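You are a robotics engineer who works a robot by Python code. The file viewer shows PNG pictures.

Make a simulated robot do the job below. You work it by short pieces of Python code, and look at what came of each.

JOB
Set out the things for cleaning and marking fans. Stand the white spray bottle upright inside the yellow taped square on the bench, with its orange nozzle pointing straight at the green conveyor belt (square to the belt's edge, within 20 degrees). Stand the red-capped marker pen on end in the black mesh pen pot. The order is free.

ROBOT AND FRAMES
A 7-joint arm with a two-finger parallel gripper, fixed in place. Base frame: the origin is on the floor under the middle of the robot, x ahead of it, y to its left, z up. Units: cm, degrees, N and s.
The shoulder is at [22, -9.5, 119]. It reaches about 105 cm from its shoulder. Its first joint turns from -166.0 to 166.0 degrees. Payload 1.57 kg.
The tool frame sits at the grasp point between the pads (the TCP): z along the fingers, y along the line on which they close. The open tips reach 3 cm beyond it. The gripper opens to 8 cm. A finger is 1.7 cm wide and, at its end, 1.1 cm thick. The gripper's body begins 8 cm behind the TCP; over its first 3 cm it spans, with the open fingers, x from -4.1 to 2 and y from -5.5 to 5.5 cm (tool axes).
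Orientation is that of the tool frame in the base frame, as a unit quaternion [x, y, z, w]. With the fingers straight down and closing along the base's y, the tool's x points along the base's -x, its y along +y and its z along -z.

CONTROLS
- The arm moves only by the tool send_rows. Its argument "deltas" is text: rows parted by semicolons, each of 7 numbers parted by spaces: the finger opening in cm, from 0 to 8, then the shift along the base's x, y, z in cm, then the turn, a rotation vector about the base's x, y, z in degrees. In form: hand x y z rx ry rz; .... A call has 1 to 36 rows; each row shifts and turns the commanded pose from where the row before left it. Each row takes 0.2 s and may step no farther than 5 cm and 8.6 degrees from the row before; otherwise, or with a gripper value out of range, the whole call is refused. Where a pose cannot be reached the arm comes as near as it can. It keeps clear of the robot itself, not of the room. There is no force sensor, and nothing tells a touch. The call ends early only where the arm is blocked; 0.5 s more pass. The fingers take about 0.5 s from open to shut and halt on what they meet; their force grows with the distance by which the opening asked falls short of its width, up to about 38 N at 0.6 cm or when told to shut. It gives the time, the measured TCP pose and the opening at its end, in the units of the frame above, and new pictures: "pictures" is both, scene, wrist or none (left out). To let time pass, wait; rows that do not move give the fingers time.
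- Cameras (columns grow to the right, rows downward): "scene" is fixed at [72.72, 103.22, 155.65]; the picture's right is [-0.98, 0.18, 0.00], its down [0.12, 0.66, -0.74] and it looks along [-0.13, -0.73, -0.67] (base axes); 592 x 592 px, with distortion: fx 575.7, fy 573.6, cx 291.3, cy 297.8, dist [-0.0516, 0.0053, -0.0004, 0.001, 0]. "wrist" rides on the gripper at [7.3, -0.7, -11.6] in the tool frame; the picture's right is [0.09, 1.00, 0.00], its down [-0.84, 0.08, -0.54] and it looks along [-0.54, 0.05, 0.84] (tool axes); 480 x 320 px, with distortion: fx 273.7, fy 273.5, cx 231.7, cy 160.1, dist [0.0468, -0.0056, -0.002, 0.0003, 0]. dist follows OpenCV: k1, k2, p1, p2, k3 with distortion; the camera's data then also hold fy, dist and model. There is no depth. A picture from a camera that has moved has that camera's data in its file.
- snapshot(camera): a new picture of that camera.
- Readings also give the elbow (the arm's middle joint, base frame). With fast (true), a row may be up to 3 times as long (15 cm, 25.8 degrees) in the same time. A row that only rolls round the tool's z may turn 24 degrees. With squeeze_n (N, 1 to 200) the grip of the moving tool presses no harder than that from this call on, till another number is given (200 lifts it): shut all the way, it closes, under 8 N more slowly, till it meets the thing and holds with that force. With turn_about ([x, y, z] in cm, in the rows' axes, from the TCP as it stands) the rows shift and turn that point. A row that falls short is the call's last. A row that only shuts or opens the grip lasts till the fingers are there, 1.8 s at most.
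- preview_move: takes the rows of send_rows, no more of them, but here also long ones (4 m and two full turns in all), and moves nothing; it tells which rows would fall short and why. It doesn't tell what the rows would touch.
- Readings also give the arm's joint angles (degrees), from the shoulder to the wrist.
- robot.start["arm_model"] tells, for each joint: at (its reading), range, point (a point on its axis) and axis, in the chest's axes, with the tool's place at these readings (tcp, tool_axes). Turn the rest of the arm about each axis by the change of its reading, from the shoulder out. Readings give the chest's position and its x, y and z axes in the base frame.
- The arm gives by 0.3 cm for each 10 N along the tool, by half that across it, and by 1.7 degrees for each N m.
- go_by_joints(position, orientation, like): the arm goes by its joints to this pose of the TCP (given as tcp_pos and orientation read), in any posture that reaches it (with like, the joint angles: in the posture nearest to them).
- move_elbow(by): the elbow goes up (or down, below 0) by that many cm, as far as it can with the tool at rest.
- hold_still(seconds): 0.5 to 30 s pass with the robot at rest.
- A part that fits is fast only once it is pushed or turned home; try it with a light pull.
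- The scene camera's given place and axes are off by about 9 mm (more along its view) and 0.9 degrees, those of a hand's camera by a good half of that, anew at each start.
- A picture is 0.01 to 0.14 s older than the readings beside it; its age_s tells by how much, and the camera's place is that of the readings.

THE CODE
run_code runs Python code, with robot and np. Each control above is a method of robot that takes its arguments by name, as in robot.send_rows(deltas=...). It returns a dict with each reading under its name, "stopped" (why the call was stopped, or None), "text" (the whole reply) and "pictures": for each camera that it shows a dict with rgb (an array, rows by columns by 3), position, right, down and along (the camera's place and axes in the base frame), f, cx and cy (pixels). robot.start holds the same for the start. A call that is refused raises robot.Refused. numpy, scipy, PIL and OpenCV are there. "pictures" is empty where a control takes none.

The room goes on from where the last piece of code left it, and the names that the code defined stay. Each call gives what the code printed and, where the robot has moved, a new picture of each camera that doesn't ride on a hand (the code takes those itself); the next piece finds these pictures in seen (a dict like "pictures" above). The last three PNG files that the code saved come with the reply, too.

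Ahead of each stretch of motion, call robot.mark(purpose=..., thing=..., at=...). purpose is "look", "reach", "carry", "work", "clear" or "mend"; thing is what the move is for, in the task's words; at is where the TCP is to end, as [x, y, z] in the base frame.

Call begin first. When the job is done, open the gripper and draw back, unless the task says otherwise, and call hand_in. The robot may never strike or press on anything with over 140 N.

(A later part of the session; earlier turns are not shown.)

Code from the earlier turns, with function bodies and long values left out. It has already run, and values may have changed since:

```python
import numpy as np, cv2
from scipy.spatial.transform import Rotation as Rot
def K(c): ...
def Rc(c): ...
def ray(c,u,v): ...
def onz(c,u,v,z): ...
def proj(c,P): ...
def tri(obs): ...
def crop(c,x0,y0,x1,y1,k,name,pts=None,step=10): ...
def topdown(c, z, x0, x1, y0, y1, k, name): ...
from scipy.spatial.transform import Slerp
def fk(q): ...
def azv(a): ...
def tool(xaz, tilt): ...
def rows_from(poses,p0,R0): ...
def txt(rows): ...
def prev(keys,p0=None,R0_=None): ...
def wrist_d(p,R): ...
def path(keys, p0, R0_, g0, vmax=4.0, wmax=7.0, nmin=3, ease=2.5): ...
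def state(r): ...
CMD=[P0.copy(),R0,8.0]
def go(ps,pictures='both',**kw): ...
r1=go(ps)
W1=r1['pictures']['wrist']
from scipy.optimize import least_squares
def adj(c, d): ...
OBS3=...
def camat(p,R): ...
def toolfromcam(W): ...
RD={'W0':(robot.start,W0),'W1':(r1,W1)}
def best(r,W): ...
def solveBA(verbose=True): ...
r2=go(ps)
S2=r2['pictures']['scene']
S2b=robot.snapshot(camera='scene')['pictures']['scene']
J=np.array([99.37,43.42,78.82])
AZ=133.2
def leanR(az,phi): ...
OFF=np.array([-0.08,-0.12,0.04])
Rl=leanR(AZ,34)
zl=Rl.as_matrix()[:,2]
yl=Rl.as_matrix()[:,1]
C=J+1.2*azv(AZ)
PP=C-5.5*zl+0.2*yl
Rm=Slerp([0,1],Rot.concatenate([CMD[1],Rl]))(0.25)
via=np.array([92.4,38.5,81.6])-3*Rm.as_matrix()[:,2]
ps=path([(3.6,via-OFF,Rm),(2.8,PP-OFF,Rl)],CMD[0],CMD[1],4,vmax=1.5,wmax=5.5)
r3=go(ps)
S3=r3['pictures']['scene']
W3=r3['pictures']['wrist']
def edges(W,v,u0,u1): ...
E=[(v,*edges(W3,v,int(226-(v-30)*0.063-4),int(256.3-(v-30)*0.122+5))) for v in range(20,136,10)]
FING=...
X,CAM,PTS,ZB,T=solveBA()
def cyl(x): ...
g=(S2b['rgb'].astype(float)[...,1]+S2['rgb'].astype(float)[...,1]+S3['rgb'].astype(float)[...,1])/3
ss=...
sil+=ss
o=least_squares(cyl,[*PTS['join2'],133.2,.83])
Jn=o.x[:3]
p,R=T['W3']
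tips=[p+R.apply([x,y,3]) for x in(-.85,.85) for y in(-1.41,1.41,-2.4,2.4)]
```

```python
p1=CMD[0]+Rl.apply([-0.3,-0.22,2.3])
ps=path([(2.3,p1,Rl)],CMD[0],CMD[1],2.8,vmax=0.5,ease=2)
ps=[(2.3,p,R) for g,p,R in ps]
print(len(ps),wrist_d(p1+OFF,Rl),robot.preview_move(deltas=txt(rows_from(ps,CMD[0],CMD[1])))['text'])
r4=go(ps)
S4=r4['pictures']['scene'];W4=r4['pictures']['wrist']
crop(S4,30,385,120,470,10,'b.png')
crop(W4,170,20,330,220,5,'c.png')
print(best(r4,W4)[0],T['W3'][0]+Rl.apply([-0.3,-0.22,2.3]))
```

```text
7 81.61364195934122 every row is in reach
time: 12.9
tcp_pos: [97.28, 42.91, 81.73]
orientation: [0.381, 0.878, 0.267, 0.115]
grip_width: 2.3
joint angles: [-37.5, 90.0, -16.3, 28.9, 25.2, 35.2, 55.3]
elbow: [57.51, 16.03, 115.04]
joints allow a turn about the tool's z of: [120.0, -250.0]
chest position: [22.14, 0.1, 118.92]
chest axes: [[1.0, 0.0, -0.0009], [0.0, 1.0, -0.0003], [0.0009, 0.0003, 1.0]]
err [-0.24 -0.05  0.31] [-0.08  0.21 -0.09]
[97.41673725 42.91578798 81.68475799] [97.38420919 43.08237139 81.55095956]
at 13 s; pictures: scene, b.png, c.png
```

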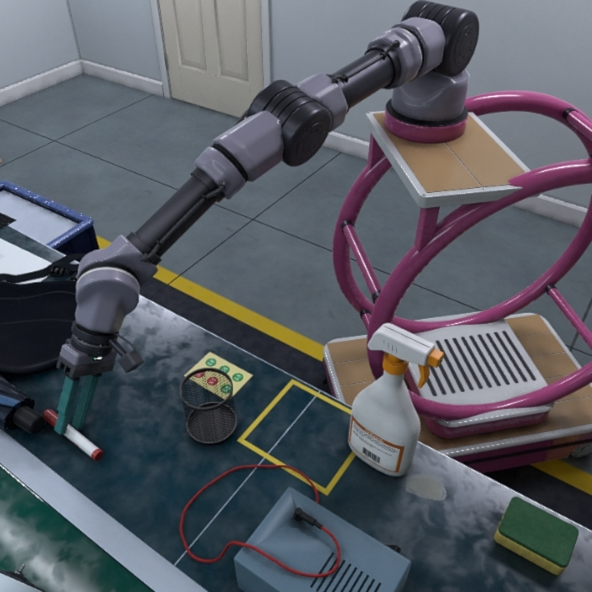

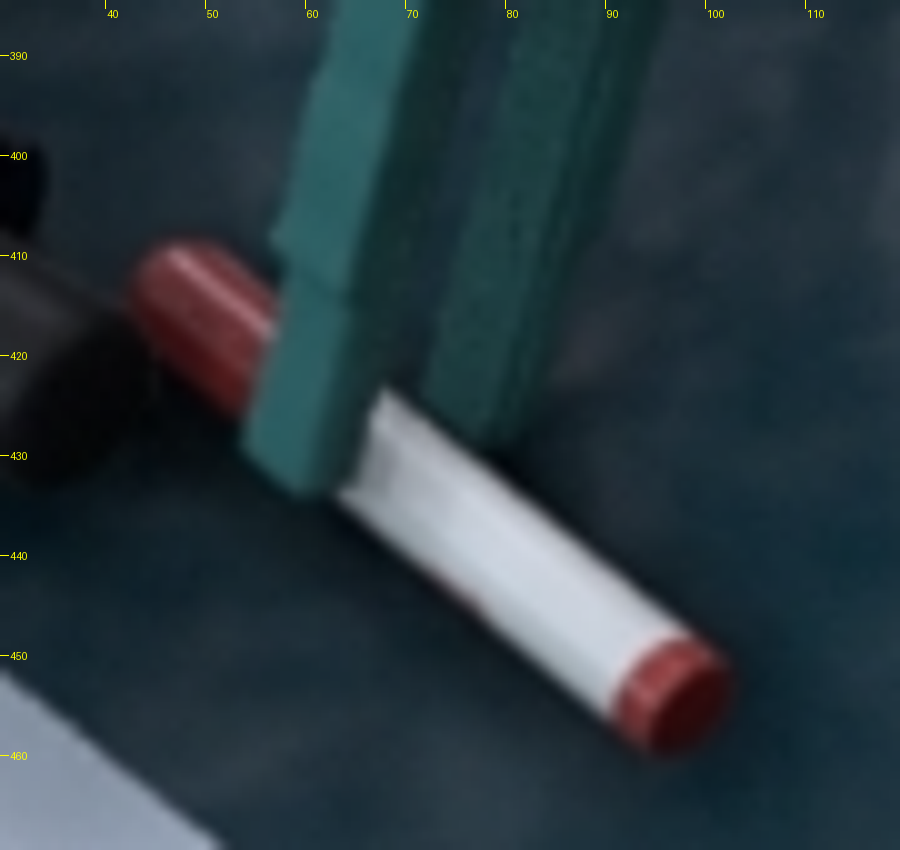

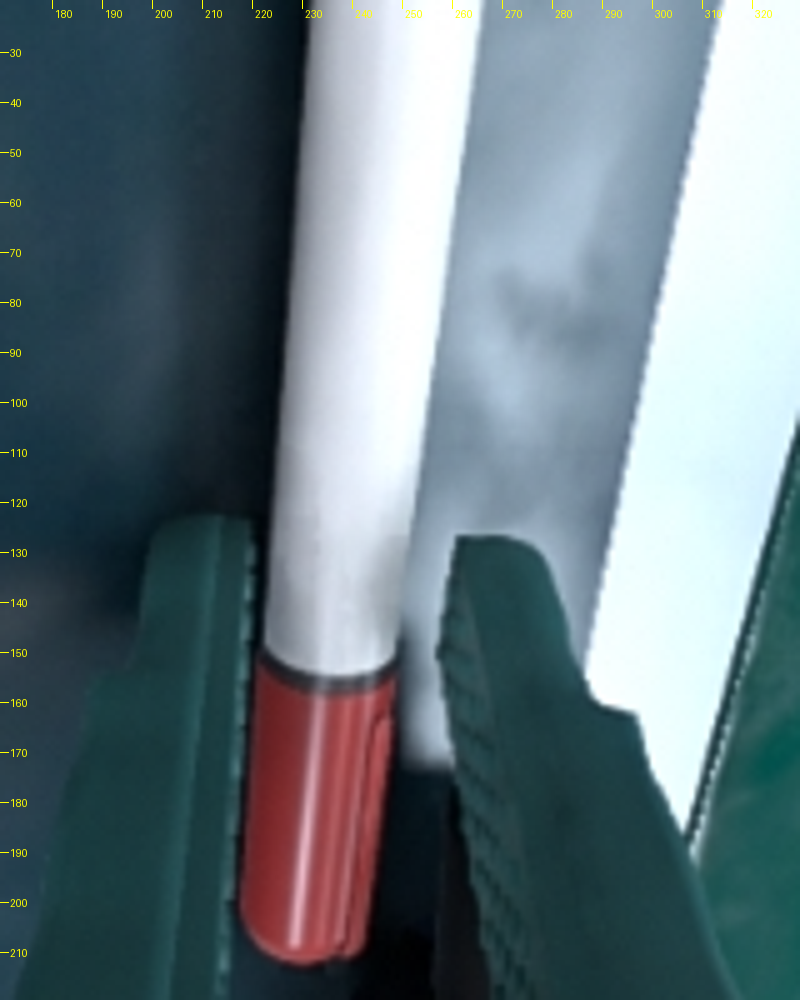

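```python
def pen_in_tool(W,rows_,lr,r=0.85,ax0=(1,0,0),x0=(0,0,3.3)):
    c=adj(camat(np.zeros(3),Rot.identity()),X[6:12]);S_=[]
    for v in rows_:
        a,b=lr(v);a,b=edges(W,v,int(a-5),int(b+6));S_+=[(a,v),(b,v)]
    def f(x):
        cc=np.array([0,x[0],x[1]]);ax=np.array([1,x[2],x[3]]);ax/=np.linalg.norm(ax);rr=[]
        for u,v in S_:
            o,d=ray(c,u,v);n=np.cross(d,ax);n/=np.linalg.norm(n);rr.append(abs((cc-o)@n)-r)
        return np.r_[rr,x[3]*0.5]
    o=least_squares(f,[x0[1],x0[2],0,0]);return o.x,c
x3,ct=pen_in_tool(W3,range(20,136,5),lambda v:(226-(v-30)*0.063,256.3-(v-30)*0.122),x0=(0,-.3,5.5))
x4,ct=pen_in_tool(W4,range(30,116,5),lambda v:(230.5-(v-30)*0.068,265.5-(v-30)*0.14))
print(x3.round(3),x4.round(3))
for uv,z in (((230.8,140.3),x3[1]),((235.7,151),x4[1])): print(onz(ct,*uv,z).round(2))
for r in (r3,r4):
    pf,Rf,_=fk(r['joint angles']);print(pf.round(2))
print(Rl.inv().apply(fk(r4['joint angles'])[0]-fk(r3['joint angles'])[0]))
```

```text
[-3.740e-01  5.672e+00 -2.000e-03  1.800e-02] [-1.110e-01  3.673e+00 -3.000e-03  6.000e-03]
[-1.69 -0.36  5.67]
[-1.36 -0.06  3.67]
[96.35 42.42 83.76]
[97.25 42.92 81.92]
[-0.26058291 -0.2028815   2.08430041]
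at 13 s; pictures: none, as the robot has not moved
```

```python
d=Rl.apply([0,-0.10,0.2]);p0=CMD[0].copy()
ps=[(1.9,p0,Rl),(1.9,p0+d/2,Rl),(1.9,p0+d,Rl),(1.9,p0+d,Rl),(0,p0+d,Rl),(0,p0+d,Rl)]
r5=go(ps,squeeze_n=10)
S5=r5['pictures']['scene'];W5=r5['pictures']['wrist']
crop(S5,30,385,120,470,10,'b.png')
crop(W5,170,20,330,220,5,'c.png')
x5,ct=pen_in_tool(W5,range(30,116,5),lambda v:(232-(v-30)*0.068,267.5-(v-30)*0.14));print(x5.round(3))
print(Rl.inv().apply(fk(r5['joint angles'])[0]-fk(r3['joint angles'])[0]))
```

```text
time: 15.2
tcp_pos: [97.56, 43.04, 81.46]
orientation: [0.382, 0.877, 0.268, 0.115]
grip_width: 1.52
joint angles: [-37.2, 91.0, -16.6, 27.1, 25.0, 35.8, 55.6]
elbow: [57.42, 16.0, 114.54]
joints allow a turn about the tool's z of: [120.0, -250.0]
chest position: [22.15, 0.1, 118.92]
chest axes: [[1.0, 0.0, -0.001], [0.0, 1.0, -0.0004], [0.001, 0.0004, 1.0]]
err [0.02 0.06 0.26] [ 0.07  0.19 -0.22]
[ 0.004  3.531 -0.004  0.006]
[-0.45339494 -0.19126899  2.36732355]
at 15 s; pictures: scene, b.png, c.png
```

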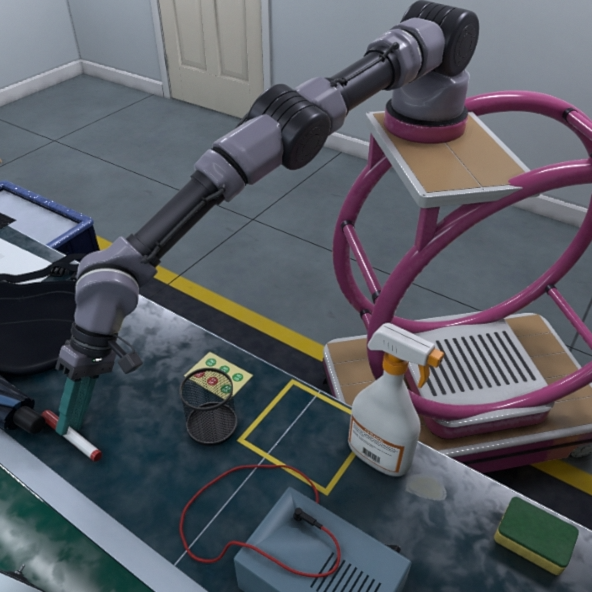

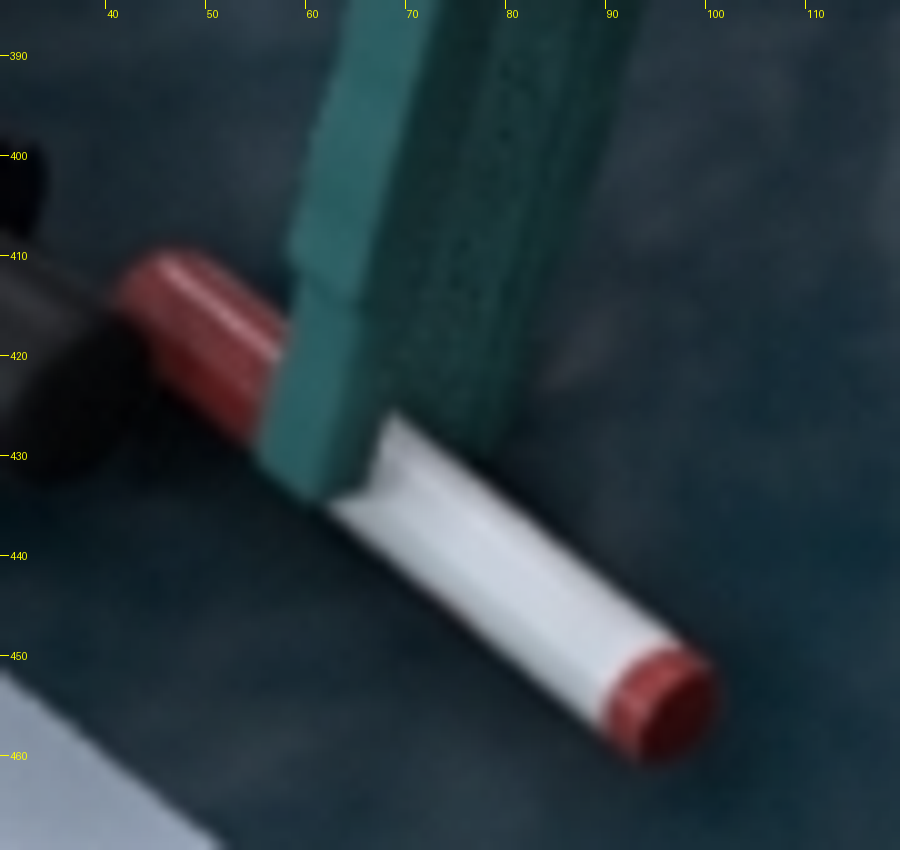

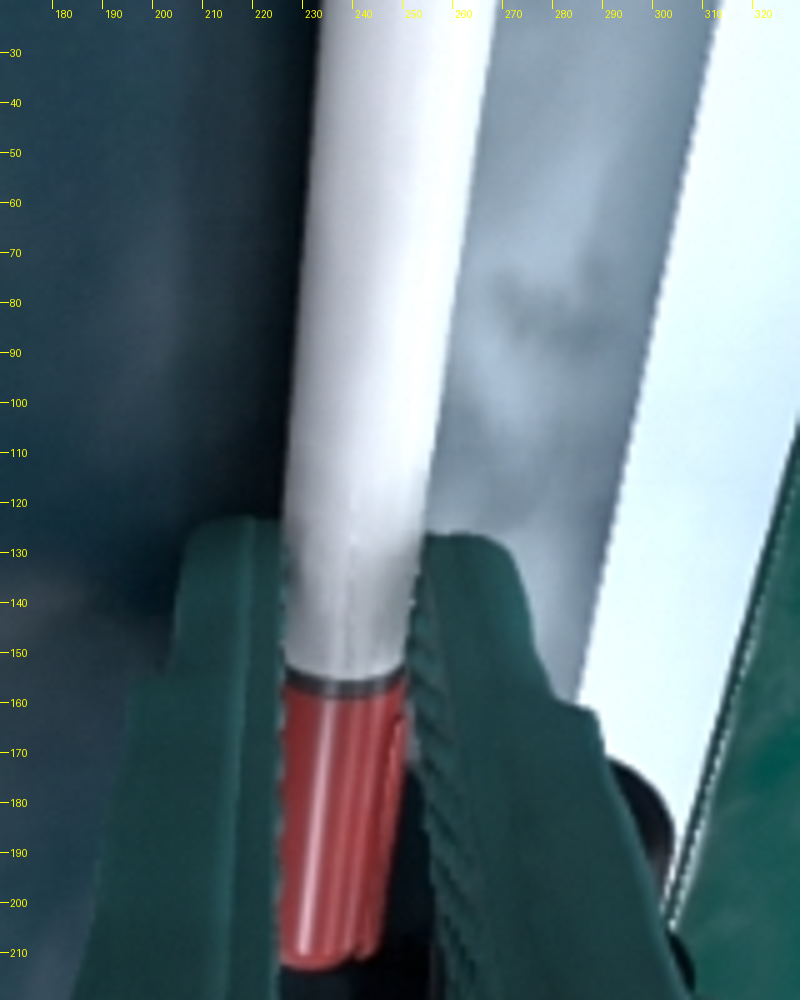

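```python
p0=CMD[0].copy()
k=[(0,p0-1.0*azv(43)+[0,0,0.9],Rl),(0,p0-6.5*azv(43)+[0,0,1.8],Rl)]
ps=path(k,CMD[0],CMD[1],0,vmax=1.3,ease=2)
robot.mark(purpose='carry',thing='red-capped marker pen',at=[74,44.5,89])
r6=go(ps)
S6=r6['pictures']['scene'];W6=r6['pictures']['wrist']
crop(S6,50,350,160,460,8,'b.png')
crop(W6,170,20,330,220,5,'c.png')
x6,ct=pen_in_tool(W6,range(30,116,5),lambda v:(232-(v-30)*0.068,267.5-(v-30)*0.14));print(x5.round(3),x6.round(3))
```

```text
time: 17.3
tcp_pos: [92.67, 38.36, 83.04]
orientation: [0.382, 0.876, 0.269, 0.117]
grip_width: 0.0
joint angles: [-33.8, 74.7, -2.3, 60.9, 31.8, 14.8, 44.6]
elbow: [57.81, 14.29, 126.49]
joints allow a turn about the tool's z of: [150.0, -290.0]
chest position: [22.16, 0.11, 118.92]
chest axes: [[1.0, 0.0, -0.0011], [0.0, 1.0, -0.0004], [0.0011, 0.0004, 1.0]]
err [-0.11 -0.19  0.04] [ 0.11 -0.07 -0.31]
[ 0.004  3.531 -0.004  0.006] [ -5.147 -10.673   0.409  -0.03 ]
at 17 s; pictures: scene, b.png, c.png
```

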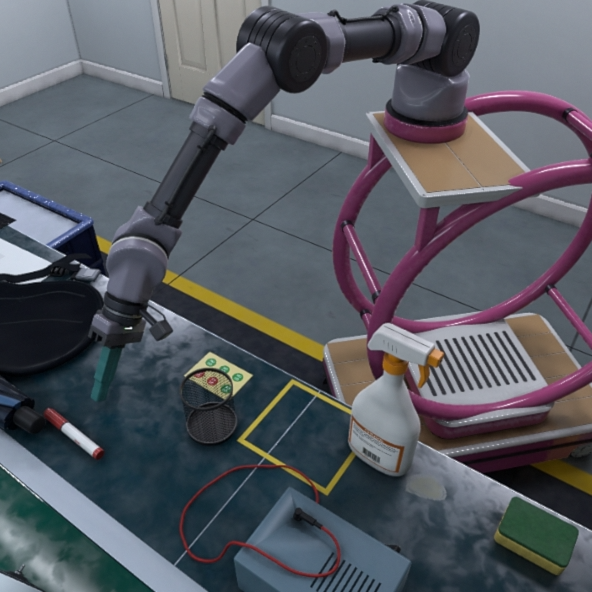

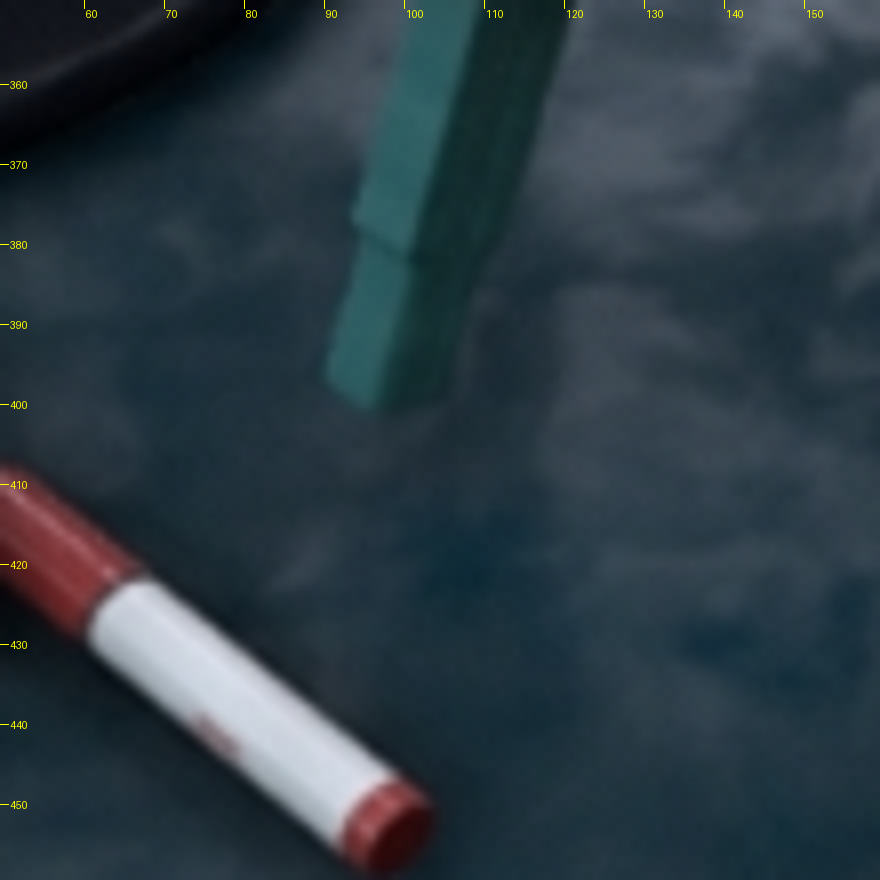

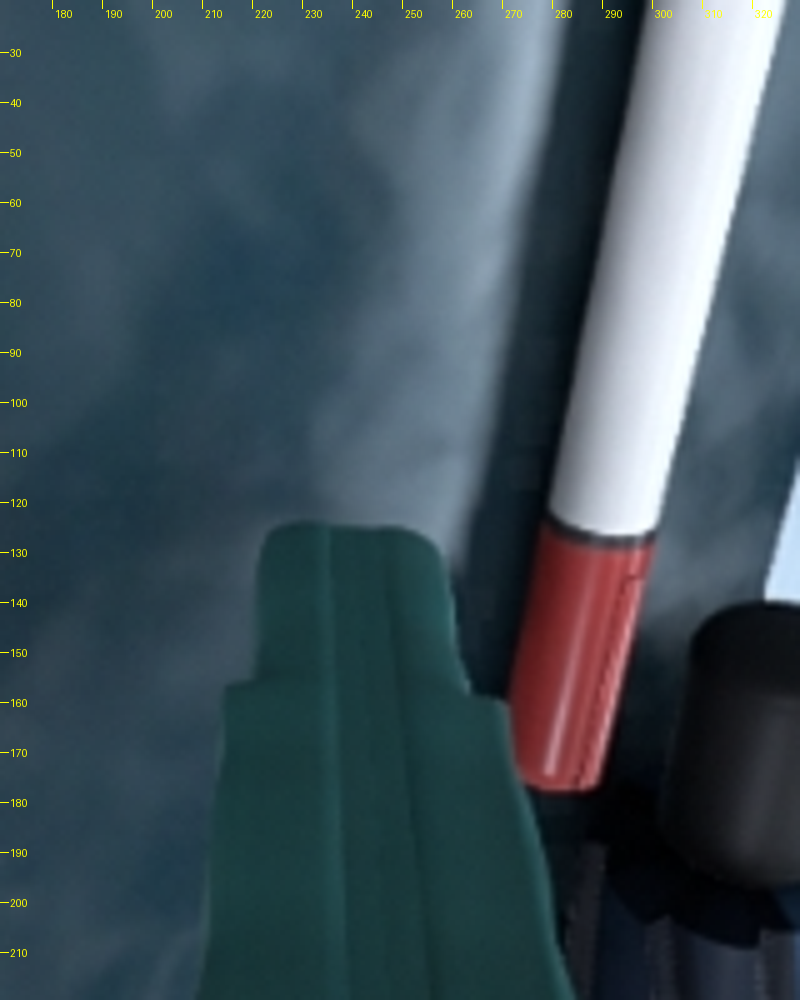

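```python
RD['W6']=(r6,W6)
crop(W6,255,90,375,235,7,'a.png')
crop(S6,0,385,80,445,12,'b.png',step=5)
crop(W1,340,0,460,110,8,'c.png')
p,R=best(r6,W6);C6=adj(camat(p,R),X[6:12]);CAM['W6']=C6
for n,uv in {'join':(290,124),'top':(312.3,20)}.items(): print(n,onz(C6,*uv,78.8).round(2))
```

```text
join [99.5  43.03 78.8 ]
top [94.44 48.26 78.8 ]
at 17 s; pictures: a.png, b.png, c.png
```

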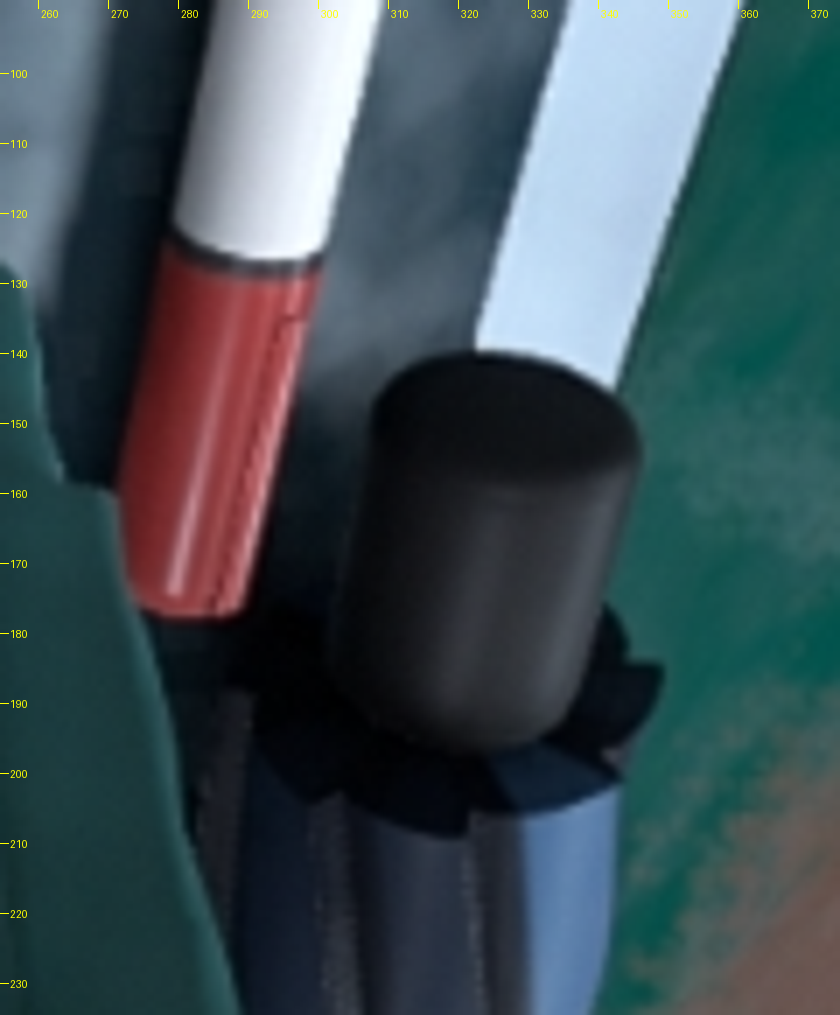

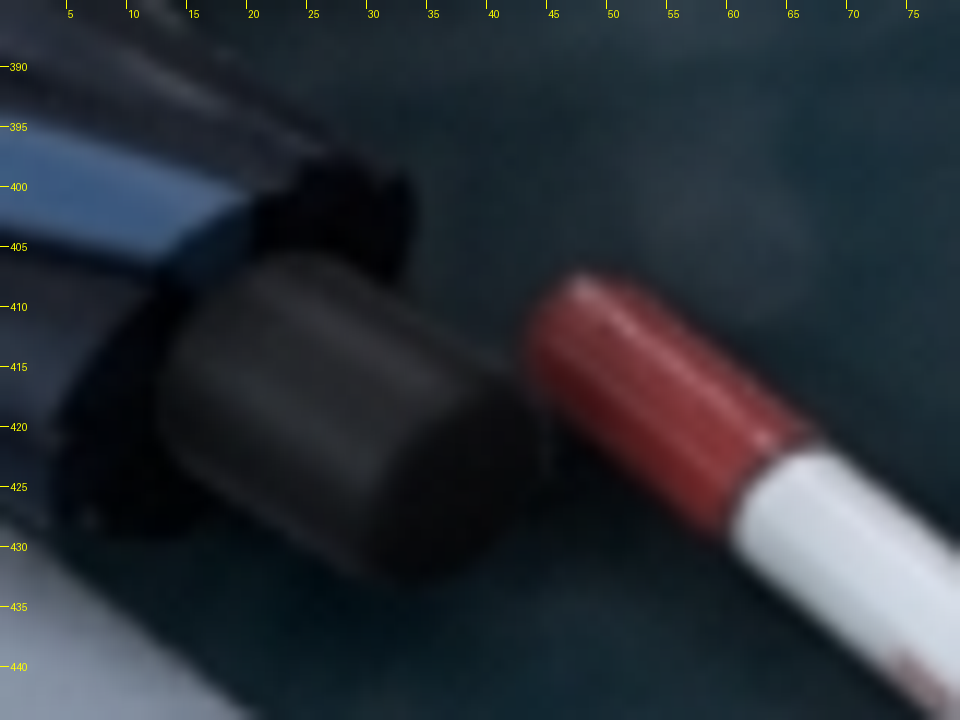

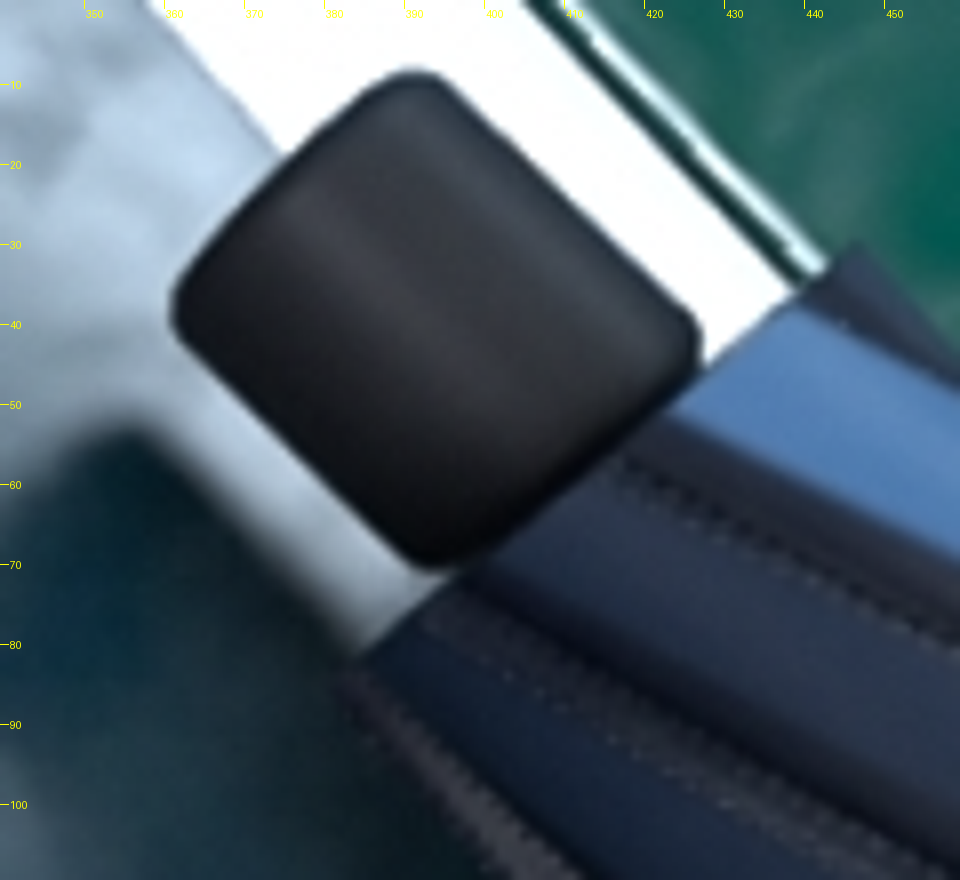

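```python
H,r=tri([(CAM['S'],37,424.5),(CAM['W1'],375,22.5),(C6,327,149)]);print('handle face',H.round(2),r)
Jp,r=tri([(CAM['S'],63.7,425.7),(C6,290,124)]);print('join',Jp.round(2),r)
Jp=np.array([99.42,42.98,78.8]);AZp=133.9
tv=-azv(AZp);nv=azv(AZp-90)
E_=Jp+4.88*tv;print('cap end',E_.round(2),proj(CAM['S'],E_),proj(C6,E_))
def tn(P): return np.array([(P-E_)@tv,(P-E_)@nv,P[2]]).round(2)
print('H',tn(H))
for n,uv in {'h near front':(360.5,39),'h far front':(391,8),'h near back':(392,70.5),'h far back':(427.5,42),'canopy near':(384,81.5),'canopy far':(446,29.5),'canopy2':(408,109)}.items():
    print(n,tn(onz(CAM['W1'],*uv,H[2])))
# rail edge
for uv in [(336,92),(322.5,139)]: print('rail W6',[tn(onz(C6,*uv,z)) for z in (77.9,79)])
for uv in [(3,430),(21,444.5),(100,509)]: print('rail S',[tn(onz(CAM['S'],*uv,z)) for z in (77.9,79)])
```

```text
handle face [102.9   43.61  80.81] [0.1, 0.13, 0.08]
join [99.42 43.03 78.83] [0.02, 0.02]
cap end [102.8   39.46  78.8 ] [[ 45.27111949 411.12217632]] [[278.78538659 173.75687802]]
H [-2.92  2.94 80.81]
h near front [-2.53  0.8  80.81]
h far front [-3.32  4.94 80.81]
h near back [ 1.2   1.14 80.81]
h far back [ 0.93  5.41 80.81]
canopy near [ 1.570e+00 -7.000e-02  8.081e+01]
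canopy far [ 0.96  7.55 80.81]
canopy2 [ 4.510e+00 -4.000e-02  8.081e+01]
rail W6 [array([-6.27,  6.26, 77.9 ]), array([-6.87,  4.58, 79.  ])]
rail W6 [array([-1.46,  6.34, 77.9 ]), array([-2.44,  4.66, 79.  ])]
rail S [array([ 3.27,  6.34, 77.9 ]), array([ 2.28,  6.57, 79.  ])]
rail S [array([-1.57,  6.24, 77.9 ]), array([-2.49,  6.47, 79.  ])]
rail S [array([-20.52,   6.02,  77.9 ]), array([-21.17,   6.26,  79.  ])]
at 17 s; pictures: none, as the robot has not moved
```

```python
OFF=np.array([-0.08,-0.1,0.06])
def tcp_for_corner(Pc,R,w): return np.array(Pc)-R.apply([-.85,w/2,3])
Pc=E_+0.45*tv+0.28*nv;Pc[2]=78.15
for psi in (64,66,68,70):
    print(psi,[round(wrist_d(tcp_for_corner(Pc,tool(psi,th),8),tool(psi,th)),2) for th in (42,45,48,51)])
Rq=tool(66,47);zq=Rq.as_matrix()[:,2]
Q=tcp_for_corner(Pc,Rq,8);PQ=Q-2.8*zq
Rm=Slerp([0,1],Rot.concatenate([CMD[1],Rq]))(0.5)
via=np.array([95.3,39.0,81.3])-3*Rm.as_matrix()[:,2]
ps=path([(3.2,via-OFF,Rm),(8,PQ-OFF,Rq)],CMD[0],CMD[1],0,vmax=1.5,wmax=6)
ps+= [ps[-1]]
for g,p,R in ps:
    c=[p+OFF+R.apply([x,s*(g/2+y),3]) for x in(-.85,.85) for s in(-1,1) for y in(0,1.1)]
    print(round(g,1),'low',round(min(q[2] for q in c),1),'nmax',max(tn(q)[1] for q in c),round(wrist_d(p,R),1))
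print(robot.preview_move(deltas=txt(rows_from(ps+[(8,Q-OFF,Rq)],CMD[0],CMD[1])))['text'])
```

```text
64 [np.float64(81.92), np.float64(81.39), np.float64(80.93), np.float64(80.54)]
66 [np.float64(82.16), np.float64(81.65), np.float64(81.21), np.float64(80.85)]
68 [np.float64(82.42), np.float64(81.93), np.float64(81.52), np.float64(81.18)]
70 [np.float64(82.69), np.float64(82.24), np.float64(81.85), np.float64(81.53)]
0.1 low 80.0 nmax -5.35 75.2
0.4 low 80.0 nmax -5.24 75.2
0.9 low 79.9 nmax -5.02 75.3
1.4 low 79.9 nmax -4.75 75.5
1.9 low 79.9 nmax -4.43 75.7
2.4 low 79.8 nmax -4.08 76.0
2.9 low 79.8 nmax -3.69 76.3
3.6 low 79.8 nmax -3.23 76.6
4.3 low 79.8 nmax -2.71 76.9
5.1 low 79.8 nmax -2.17 77.4
5.9 low 79.8 nmax -1.63 77.9
6.6 low 79.9 nmax -1.08 78.4
7.4 low 80.0 nmax -0.55 79.0
7.8 low 80.0 nmax -0.23 79.3
8.0 low 80.1 nmax -0.13 79.5
8.0 low 80.1 nmax -0.13 79.5
every row is in reach
at 17 s; pictures: scene
```

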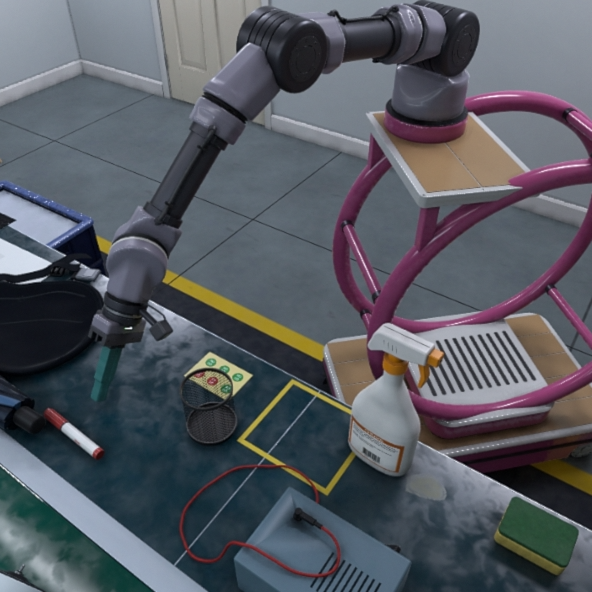

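```python
Rq=tool(67,48);zq=Rq.as_matrix()[:,2]
Q=tcp_for_corner(Pc,Rq,8);PQ=Q-2.6*zq-0.4*azv(67)
Rm=Slerp([0,1],Rot.concatenate([CMD[1],Rq]))(0.5)
via=np.array([95.2,38.9,81.2])-3*Rm.as_matrix()[:,2]
ps=path([(3.6,via-OFF,Rm),(8,PQ-OFF,Rq)],CMD[0],CMD[1],0,vmax=1.5,wmax=6)
robot.mark(purpose='mend',thing='red-capped marker pen',at=[round(float(v),1) for v in Q])
r7=go(ps,squeeze_n=200)
S7=r7['pictures']['scene'];W7=r7['pictures']['wrist']
crop(W7,0,0,480,320,2,'a.png',step=20)
crop(S7,0,350,130,470,8,'b.png')
p,R=best(r7,W7);C7=adj(camat(p,R),X[6:12]);CAM['W7']=C7;print(p,PQ)
crop(W7,230,20,400,190,6,'c.png',pts=proj(C7,[E_,E_+0.7*nv,E_-0.7*nv,Jp,H]+[Q+Rq.apply([x,y,3]) for x in(-.85,.85) for y in(4,5.1)]))
```

```text
time: 20.6
tcp_pos: [98.11, 37.23, 82.84]
orientation: [0.764, 0.502, 0.338, -0.224]
grip_width: 7.88
joint angles: [-22.0, 84.9, 6.5, 43.8, 53.0, 34.8, 75.2]
elbow: [62.05, 7.39, 118.76]
joints allow a turn about the tool's z of: [100.0, -300.0]
chest position: [22.17, 0.08, 118.92]
chest axes: [[1.0, 0.0, -0.0012], [0.0, 1.0, -0.0002], [0.0012, 0.0002, 1.0]]
err [-0.05 -0.09  0.37] [-0.08  0.22 -0.31]
[98.21027003 37.22164093 82.79788846] [98.07543585 37.22110179 82.5288045 ]
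at 21 s; pictures: scene, a.png, b.png, c.png
```

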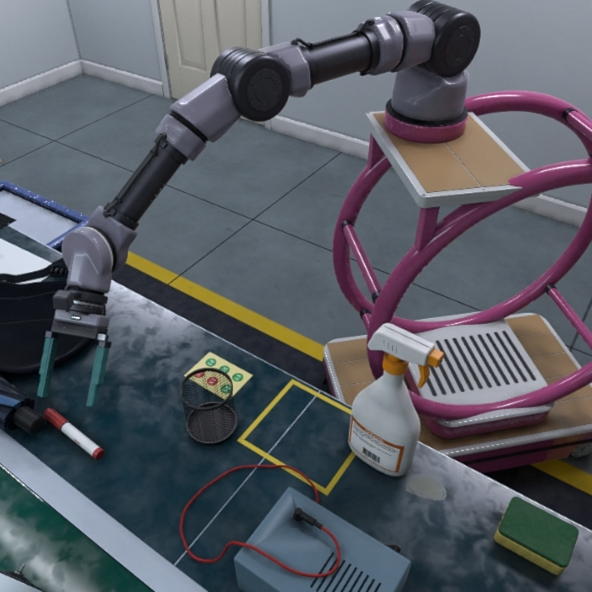

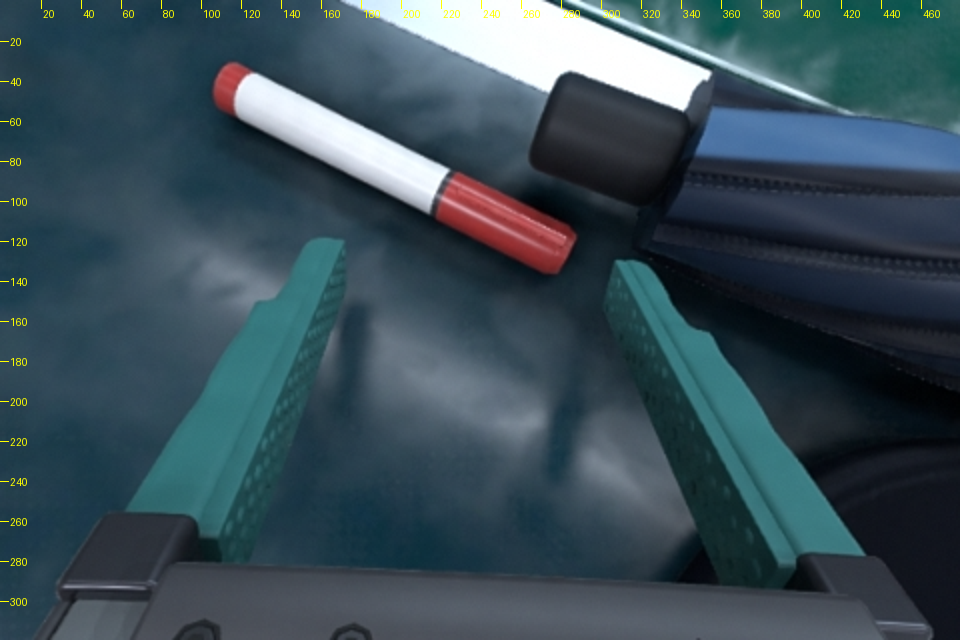

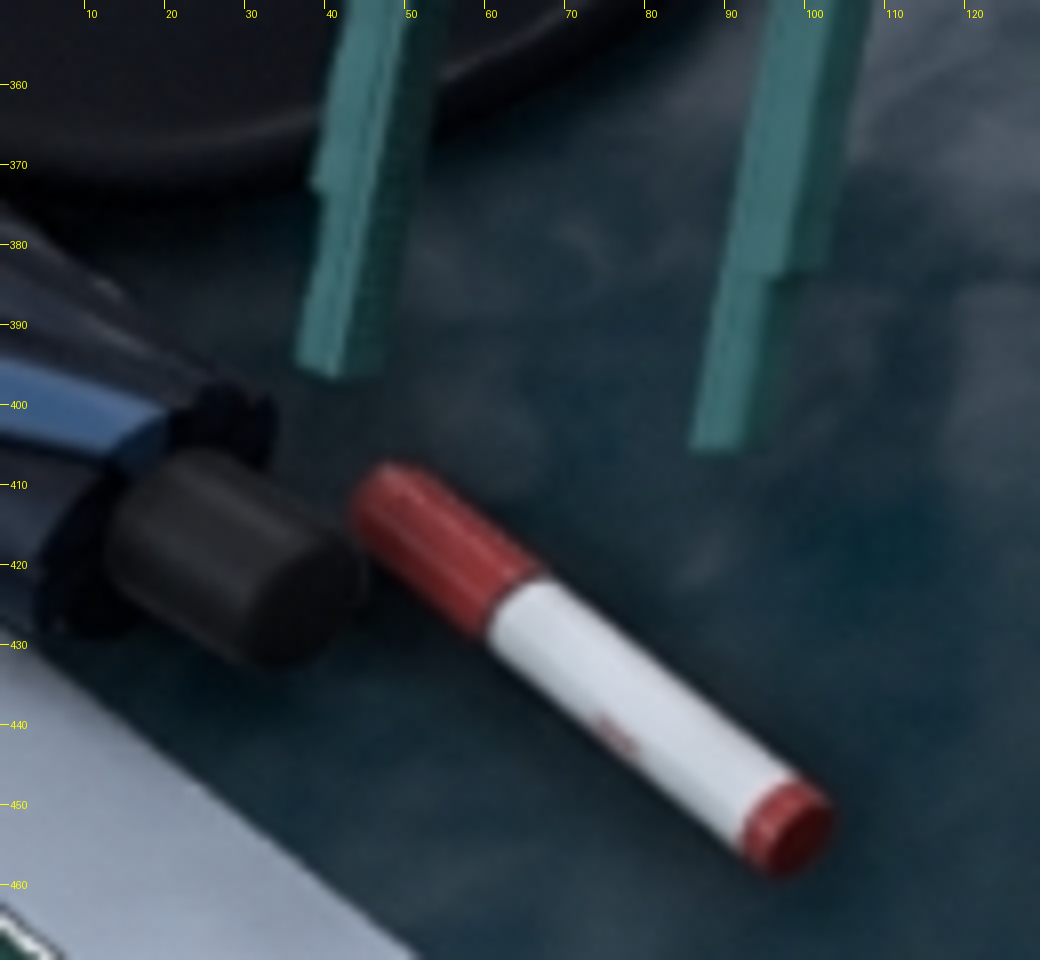

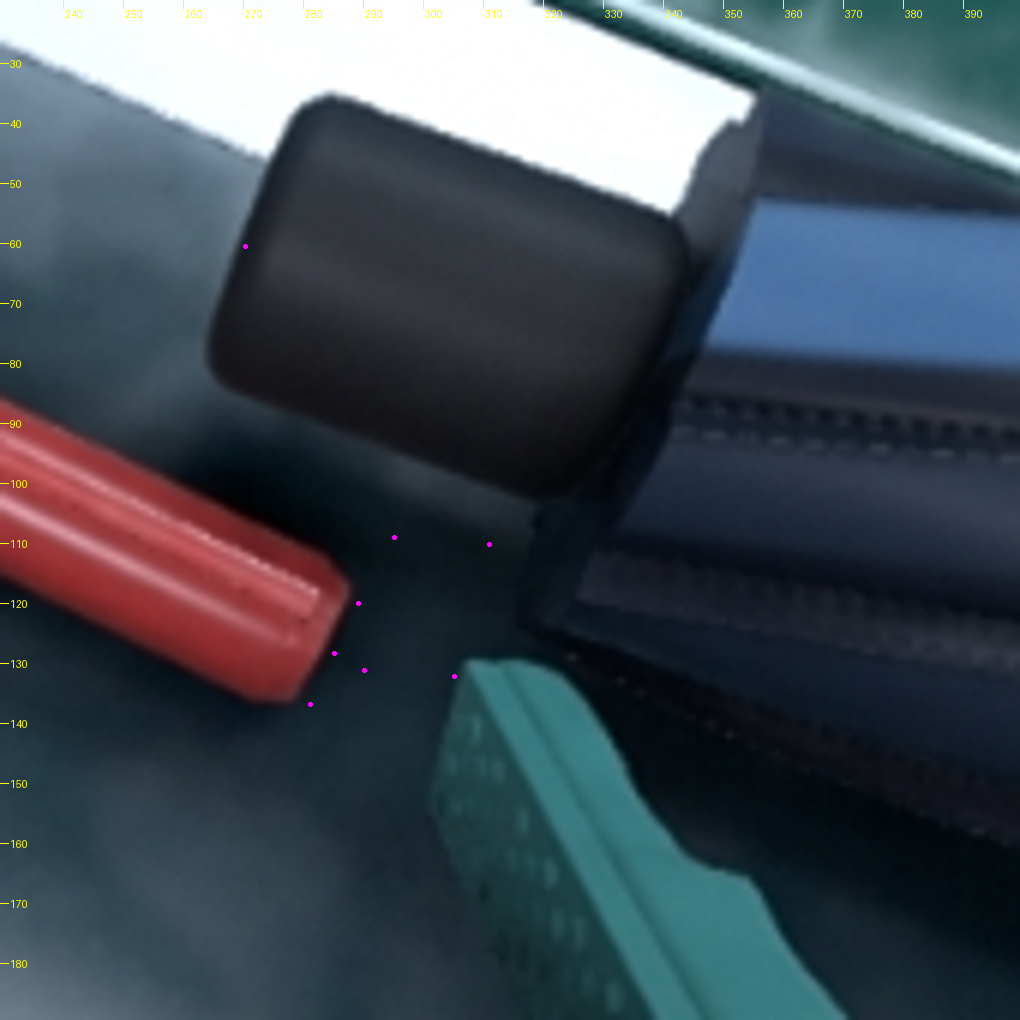

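```python
RD['W7']=(r7,W7)
w=robot.snapshot(camera='wrist')['pictures']['wrist'];print(w['position'],W7['position'])
crop(W7,95,20,295,150,5,'a.png')
OBS3['join3']={'S':(63.7,425.7),'W6':(290,124),'W7':(220.3,95)}
OBS3['handle']={'S':(37,424.5),'W1':(375,22.5),'W6':(327,149),'W7':(270,59.5)}
FING+=[('S','W7',(.85,3.95,3),(41.3,397.2)),('S','W7',(.85,-3.95,3),(85.7,405.7))]
X,CAM,PTS,ZB,T=solveBA()
for r in (r1,r2,r3,r4,r5,r6,r7): print(fk(r['joint angles'])[0].round(2),r['tcp_pos'],toolfromcam(r['pictures']['wrist'])[0].round(2))
```

```text
[96.25 34.05 95.95] [96.25 34.05 95.95]
cost 23.309232523036396 n 88
scene [ 0.14 -0.1  -0.57  0.28 -0.03  0.18] wrist [-0.42 -0.45 -0.49 -0.17  0.06  0.35]
z 77.97658349230778 +- 0.08835256064676772
finger res [ 0.8  0.4  0.8 -0.8 -0.9  0.1 -1.1 -1.2  0.8  0.1 -1.2  0.2 -0.7 -0.7
  0.5  0.1 -0.1 -0.5  1.  -0.7 -0.7 -0.3  0.4 -0.7 -0.6 -0.2 -1.   0.5
 -0.5  0.3  0.3  0.1 -0.8  0.1 -0.9 -0.5 -0.2 -0.9 -1.9 -0.5]
A [74.83 29.79 77.98]
B [67.67 36.85 77.98]
C [72.69 41.88 77.98]
D [79.8  34.77 77.98]
sq1 [60.96 38.96 77.98]
sq2 [71.99 49.95 77.98]
g1 [74.78 32.51 77.98]
g3 [70.42 36.86 77.98]
g4 [72.67 39.15 77.98]
r2 [74.87 36.97 77.98]
r1 [77.04 34.8  77.98]
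potbot [75.63 46.22 78.38]
pottop [75.62 46.32 87.32]
ridge [ 51.92  54.53 104.63]
text [90.36 43.39 79.6 ]
join2 [99.39 43.24 79.  ]
join3 [99.28 43.11 79.01]
handle [102.85  43.61  80.88]
W0 [ 35.93  29.   112.22]
W1 [92.64 28.08 87.42]
W2 [91.97 36.15 80.86]
W3 [96.38 42.51 83.61]
W6 [92.82 38.45 83.04]
W7 [98.18 37.22 82.7 ]
[92.49 28.16 87.63] [92.48, 28.15, 87.41] [92.75 28.06 87.42]
[91.86 36.16 81.03] [91.89, 36.33, 80.78] [92.   36.15 80.86]
[96.35 42.42 83.76] [96.5, 42.46, 83.6] [96.47 42.59 83.56]
[97.25 42.92 81.92] [97.28, 42.91, 81.73] [97.55 42.92 81.64]
[97.51 42.89 81.69] [97.56, 43.04, 81.46] [97.71 42.95 81.5 ]
[92.59 38.43 83.26] [92.67, 38.36, 83.04] [92.98 38.36 83.05]
[98.04 37.31 82.97] [98.11, 37.23, 82.84] [98.31 37.21 82.76]
at 21 s; pictures: a.png
```

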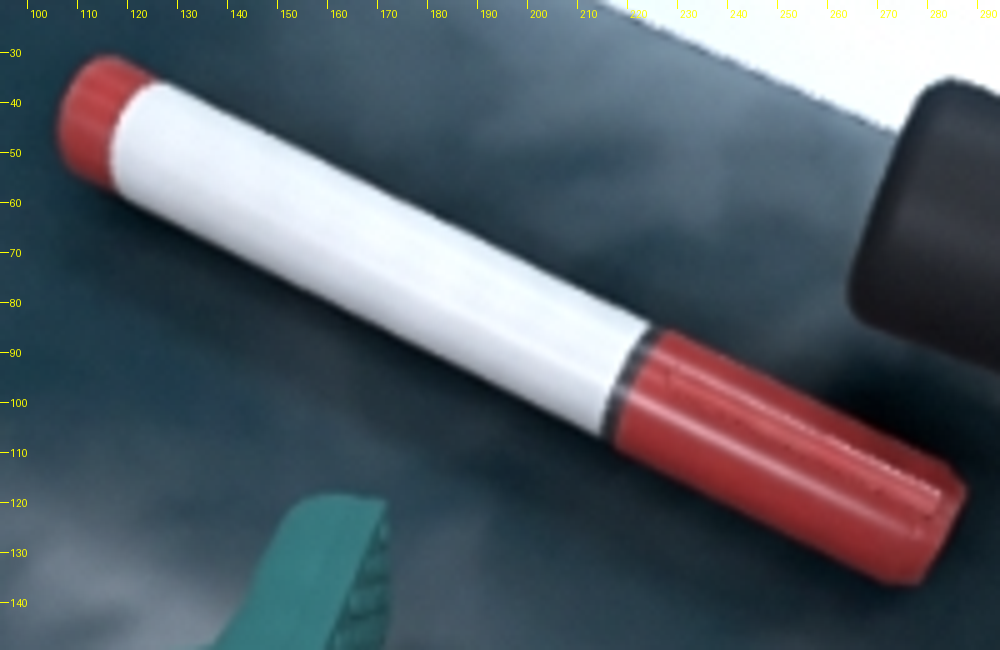

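```python
C7=CAM['W7'];zc=ZB+0.9
E_=onz(C7,283,126.7,zc);Tl=onz(C7,113,42.5,zc);AZp=np.degrees(np.arctan2(*(Tl-E_)[1::-1]));print(E_,Tl,AZp,np.linalg.norm(Tl-E_))
tv=-azv(AZp);nv=azv(AZp-90)
print('rim far',tn(onz(C7,287.7,117.3,zc)),'cap shoulder',tn(onz(C7,284,112,zc)),'canopy',tn(onz(C7,316,123,80.0)),tn(onz(C7,316,123,80.8)),'H',tn(PTS['handle']))
OFF=T['W7'][0]-CMD[0];print('OFF',OFF)
OFF=np.array([0.0,-0.1,0.2])
Pc=E_+0.45*tv+0.25*nv;Pc[2]=ZB+0.22
Q=tcp_for_corner(Pc,Rq,7.95);print(Q,wrist_d(Q,Rq),Q-T['W7'][0])
ps=path([(8,Q-OFF,Rq)],CMD[0],CMD[1],8,vmax=0.6,ease=2)
# push: the right finger's corner follows an arc toward the robot
c=Pc.copy();pp=[]
for st,az_,w_,psi in [(.25,170,8,67),(.45,190,8,67),(.6,198,8,67),(.7,197,8,67),(.7,194,8,67.5),(.7,191,8,68),(.55,188,8,68),(.3,186,8,68)]:
    c=c+st*azv(az_);R=tool(psi,48);pp.append((w_,tcp_for_corner(c,R,min(w_,7.95))-OFF,R))
CORNER=c.copy()
print(robot.preview_move(deltas=txt(rows_from(ps+pp,CMD[0],CMD[1])))['text'])
robot.mark(purpose='mend',thing='red-capped marker pen',at=[round(float(v),1) for v in pp[-1][1]])
r8=go(ps+pp)
S8=r8['pictures']['scene'];W8=r8['pictures']['wrist']
crop(W8,0,0,480,320,2,'a.png',step=20)
crop(S8,0,350,130,480,8,'b.png')
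```

```text
[102.62883986  39.57419975  78.87658349] [93.37522511 49.40341522 78.87658349] 133.27229531359734 13.499735654315975
rim far [1.000e-02 8.000e-01 7.888e+01] cap shoulder [-0.39  1.04 78.88] canopy [ 1.76  0.72 80.  ] [ 1.63  0.27 80.8 ] H [-2.79  2.93 80.88]
OFF [ 0.02764112 -0.10004293  0.23379056]
[98.81144219 39.44241767 80.83564841] 81.23004697721551 [ 0.62836522  2.22135881 -1.86694664]
every row is in reach
time: 24.1
tcp_pos: [94.7, 38.47, 80.73]
orientation: [0.759, 0.509, 0.336, -0.228]
grip_width: 7.88
joint angles: [-21.4, 83.4, 11.0, 51.9, 59.8, 29.0, 66.4]
elbow: [62.47, 7.29, 120.15]
joints allow a turn about the tool's z of: [110.0, -310.0]
chest position: [22.17, 0.08, 118.92]
chest axes: [[1.0, 0.0, -0.0012], [0.0, 1.0, -0.0002], [0.0012, 0.0002, 1.0]]
err [ 0.03 -0.16  0.09] [ 0.01  0.25 -0.2 ]
at 24 s; pictures: scene, a.png, b.png
```

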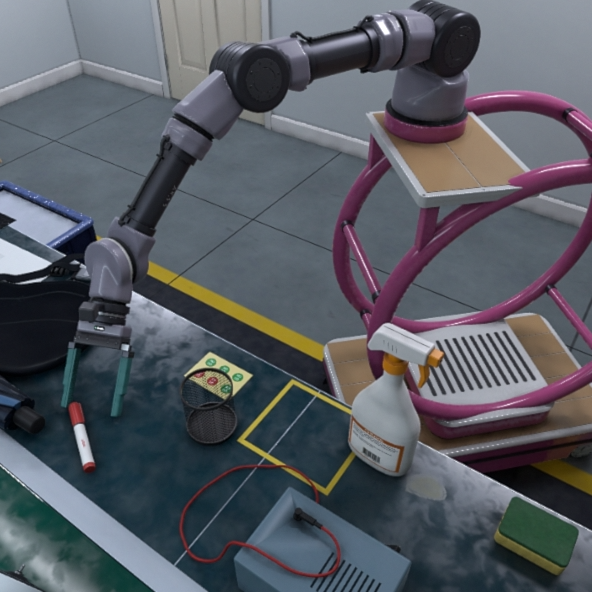

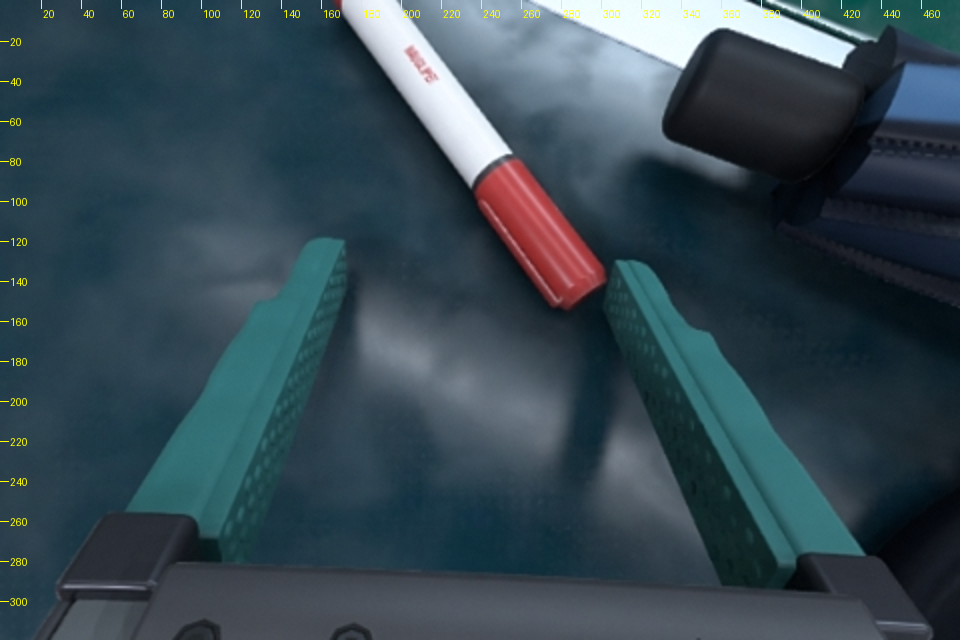

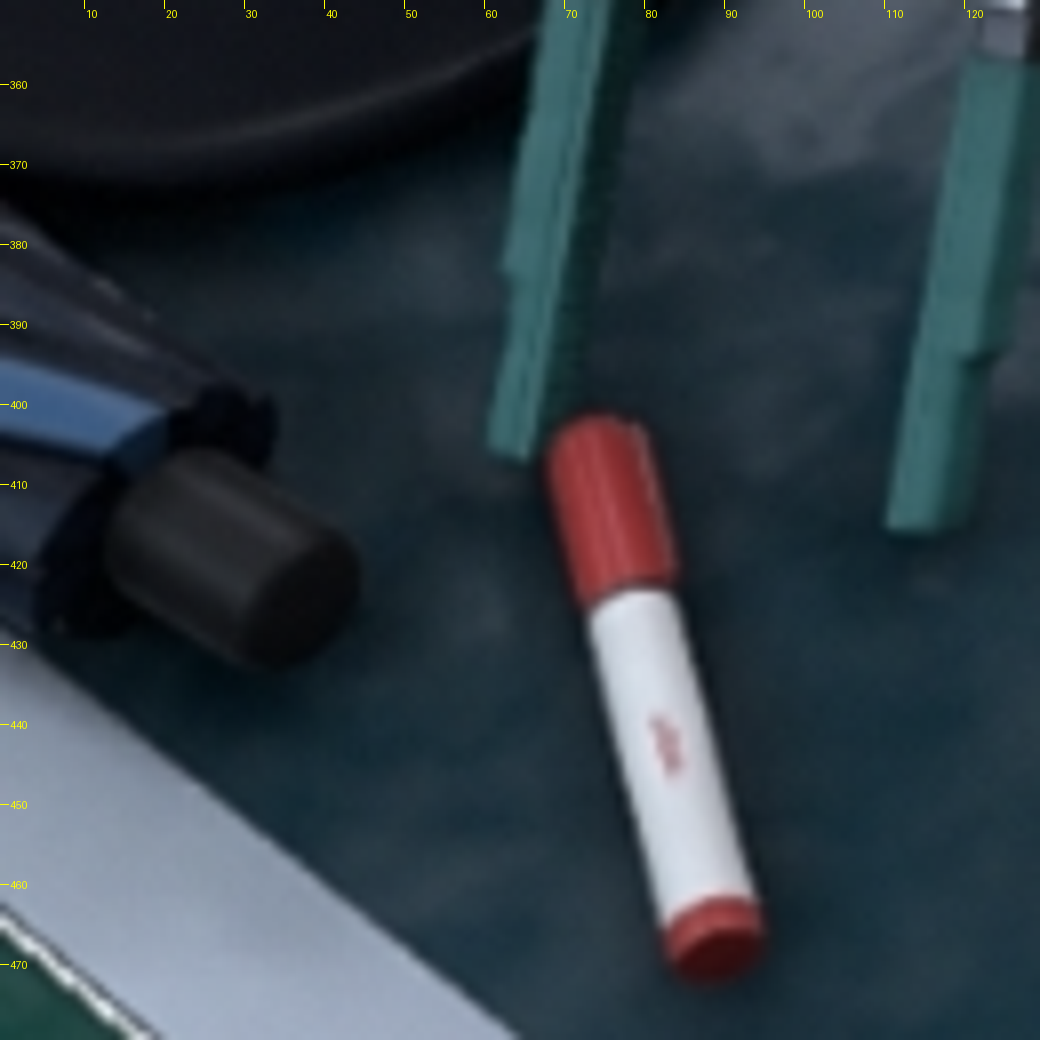

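```python
p,R=best(r8,W8);C8=adj(camat(p,R),X[6:12])
E8=onz(C8,292.5,147,zc);J8=onz(C8,246.5,84.5,zc);t8=onz(C8,184,0,zc);print(E8,J8,t8,np.degrees(np.arctan2(*(t8-E8)[1::-1])))
print('scene',onz(CAM['S'],73.7,405,zc),onz(CAM['S'],88.7,468.3,zc))
print('corner',p+R.apply([-.85,3.95,3]),CORNER,'rim',onz(C8,302,140.5,zc))
```

```text
[98.46433652 38.87908465 78.87658349] [97.20515283 43.654909   78.87658349] [95.25119687 50.79837851 78.87658349] 105.08685865629852
scene [98.17394362 38.93853617 78.87658349] [94.78509884 51.76779863 78.87658349]
corner [99.03329615 38.47309071 78.05162789] [98.98056309 38.58230402 78.19658349] rim [99.17859205 39.08439849 78.87658349]
at 24 s; pictures: none, as the robot has not moved
```

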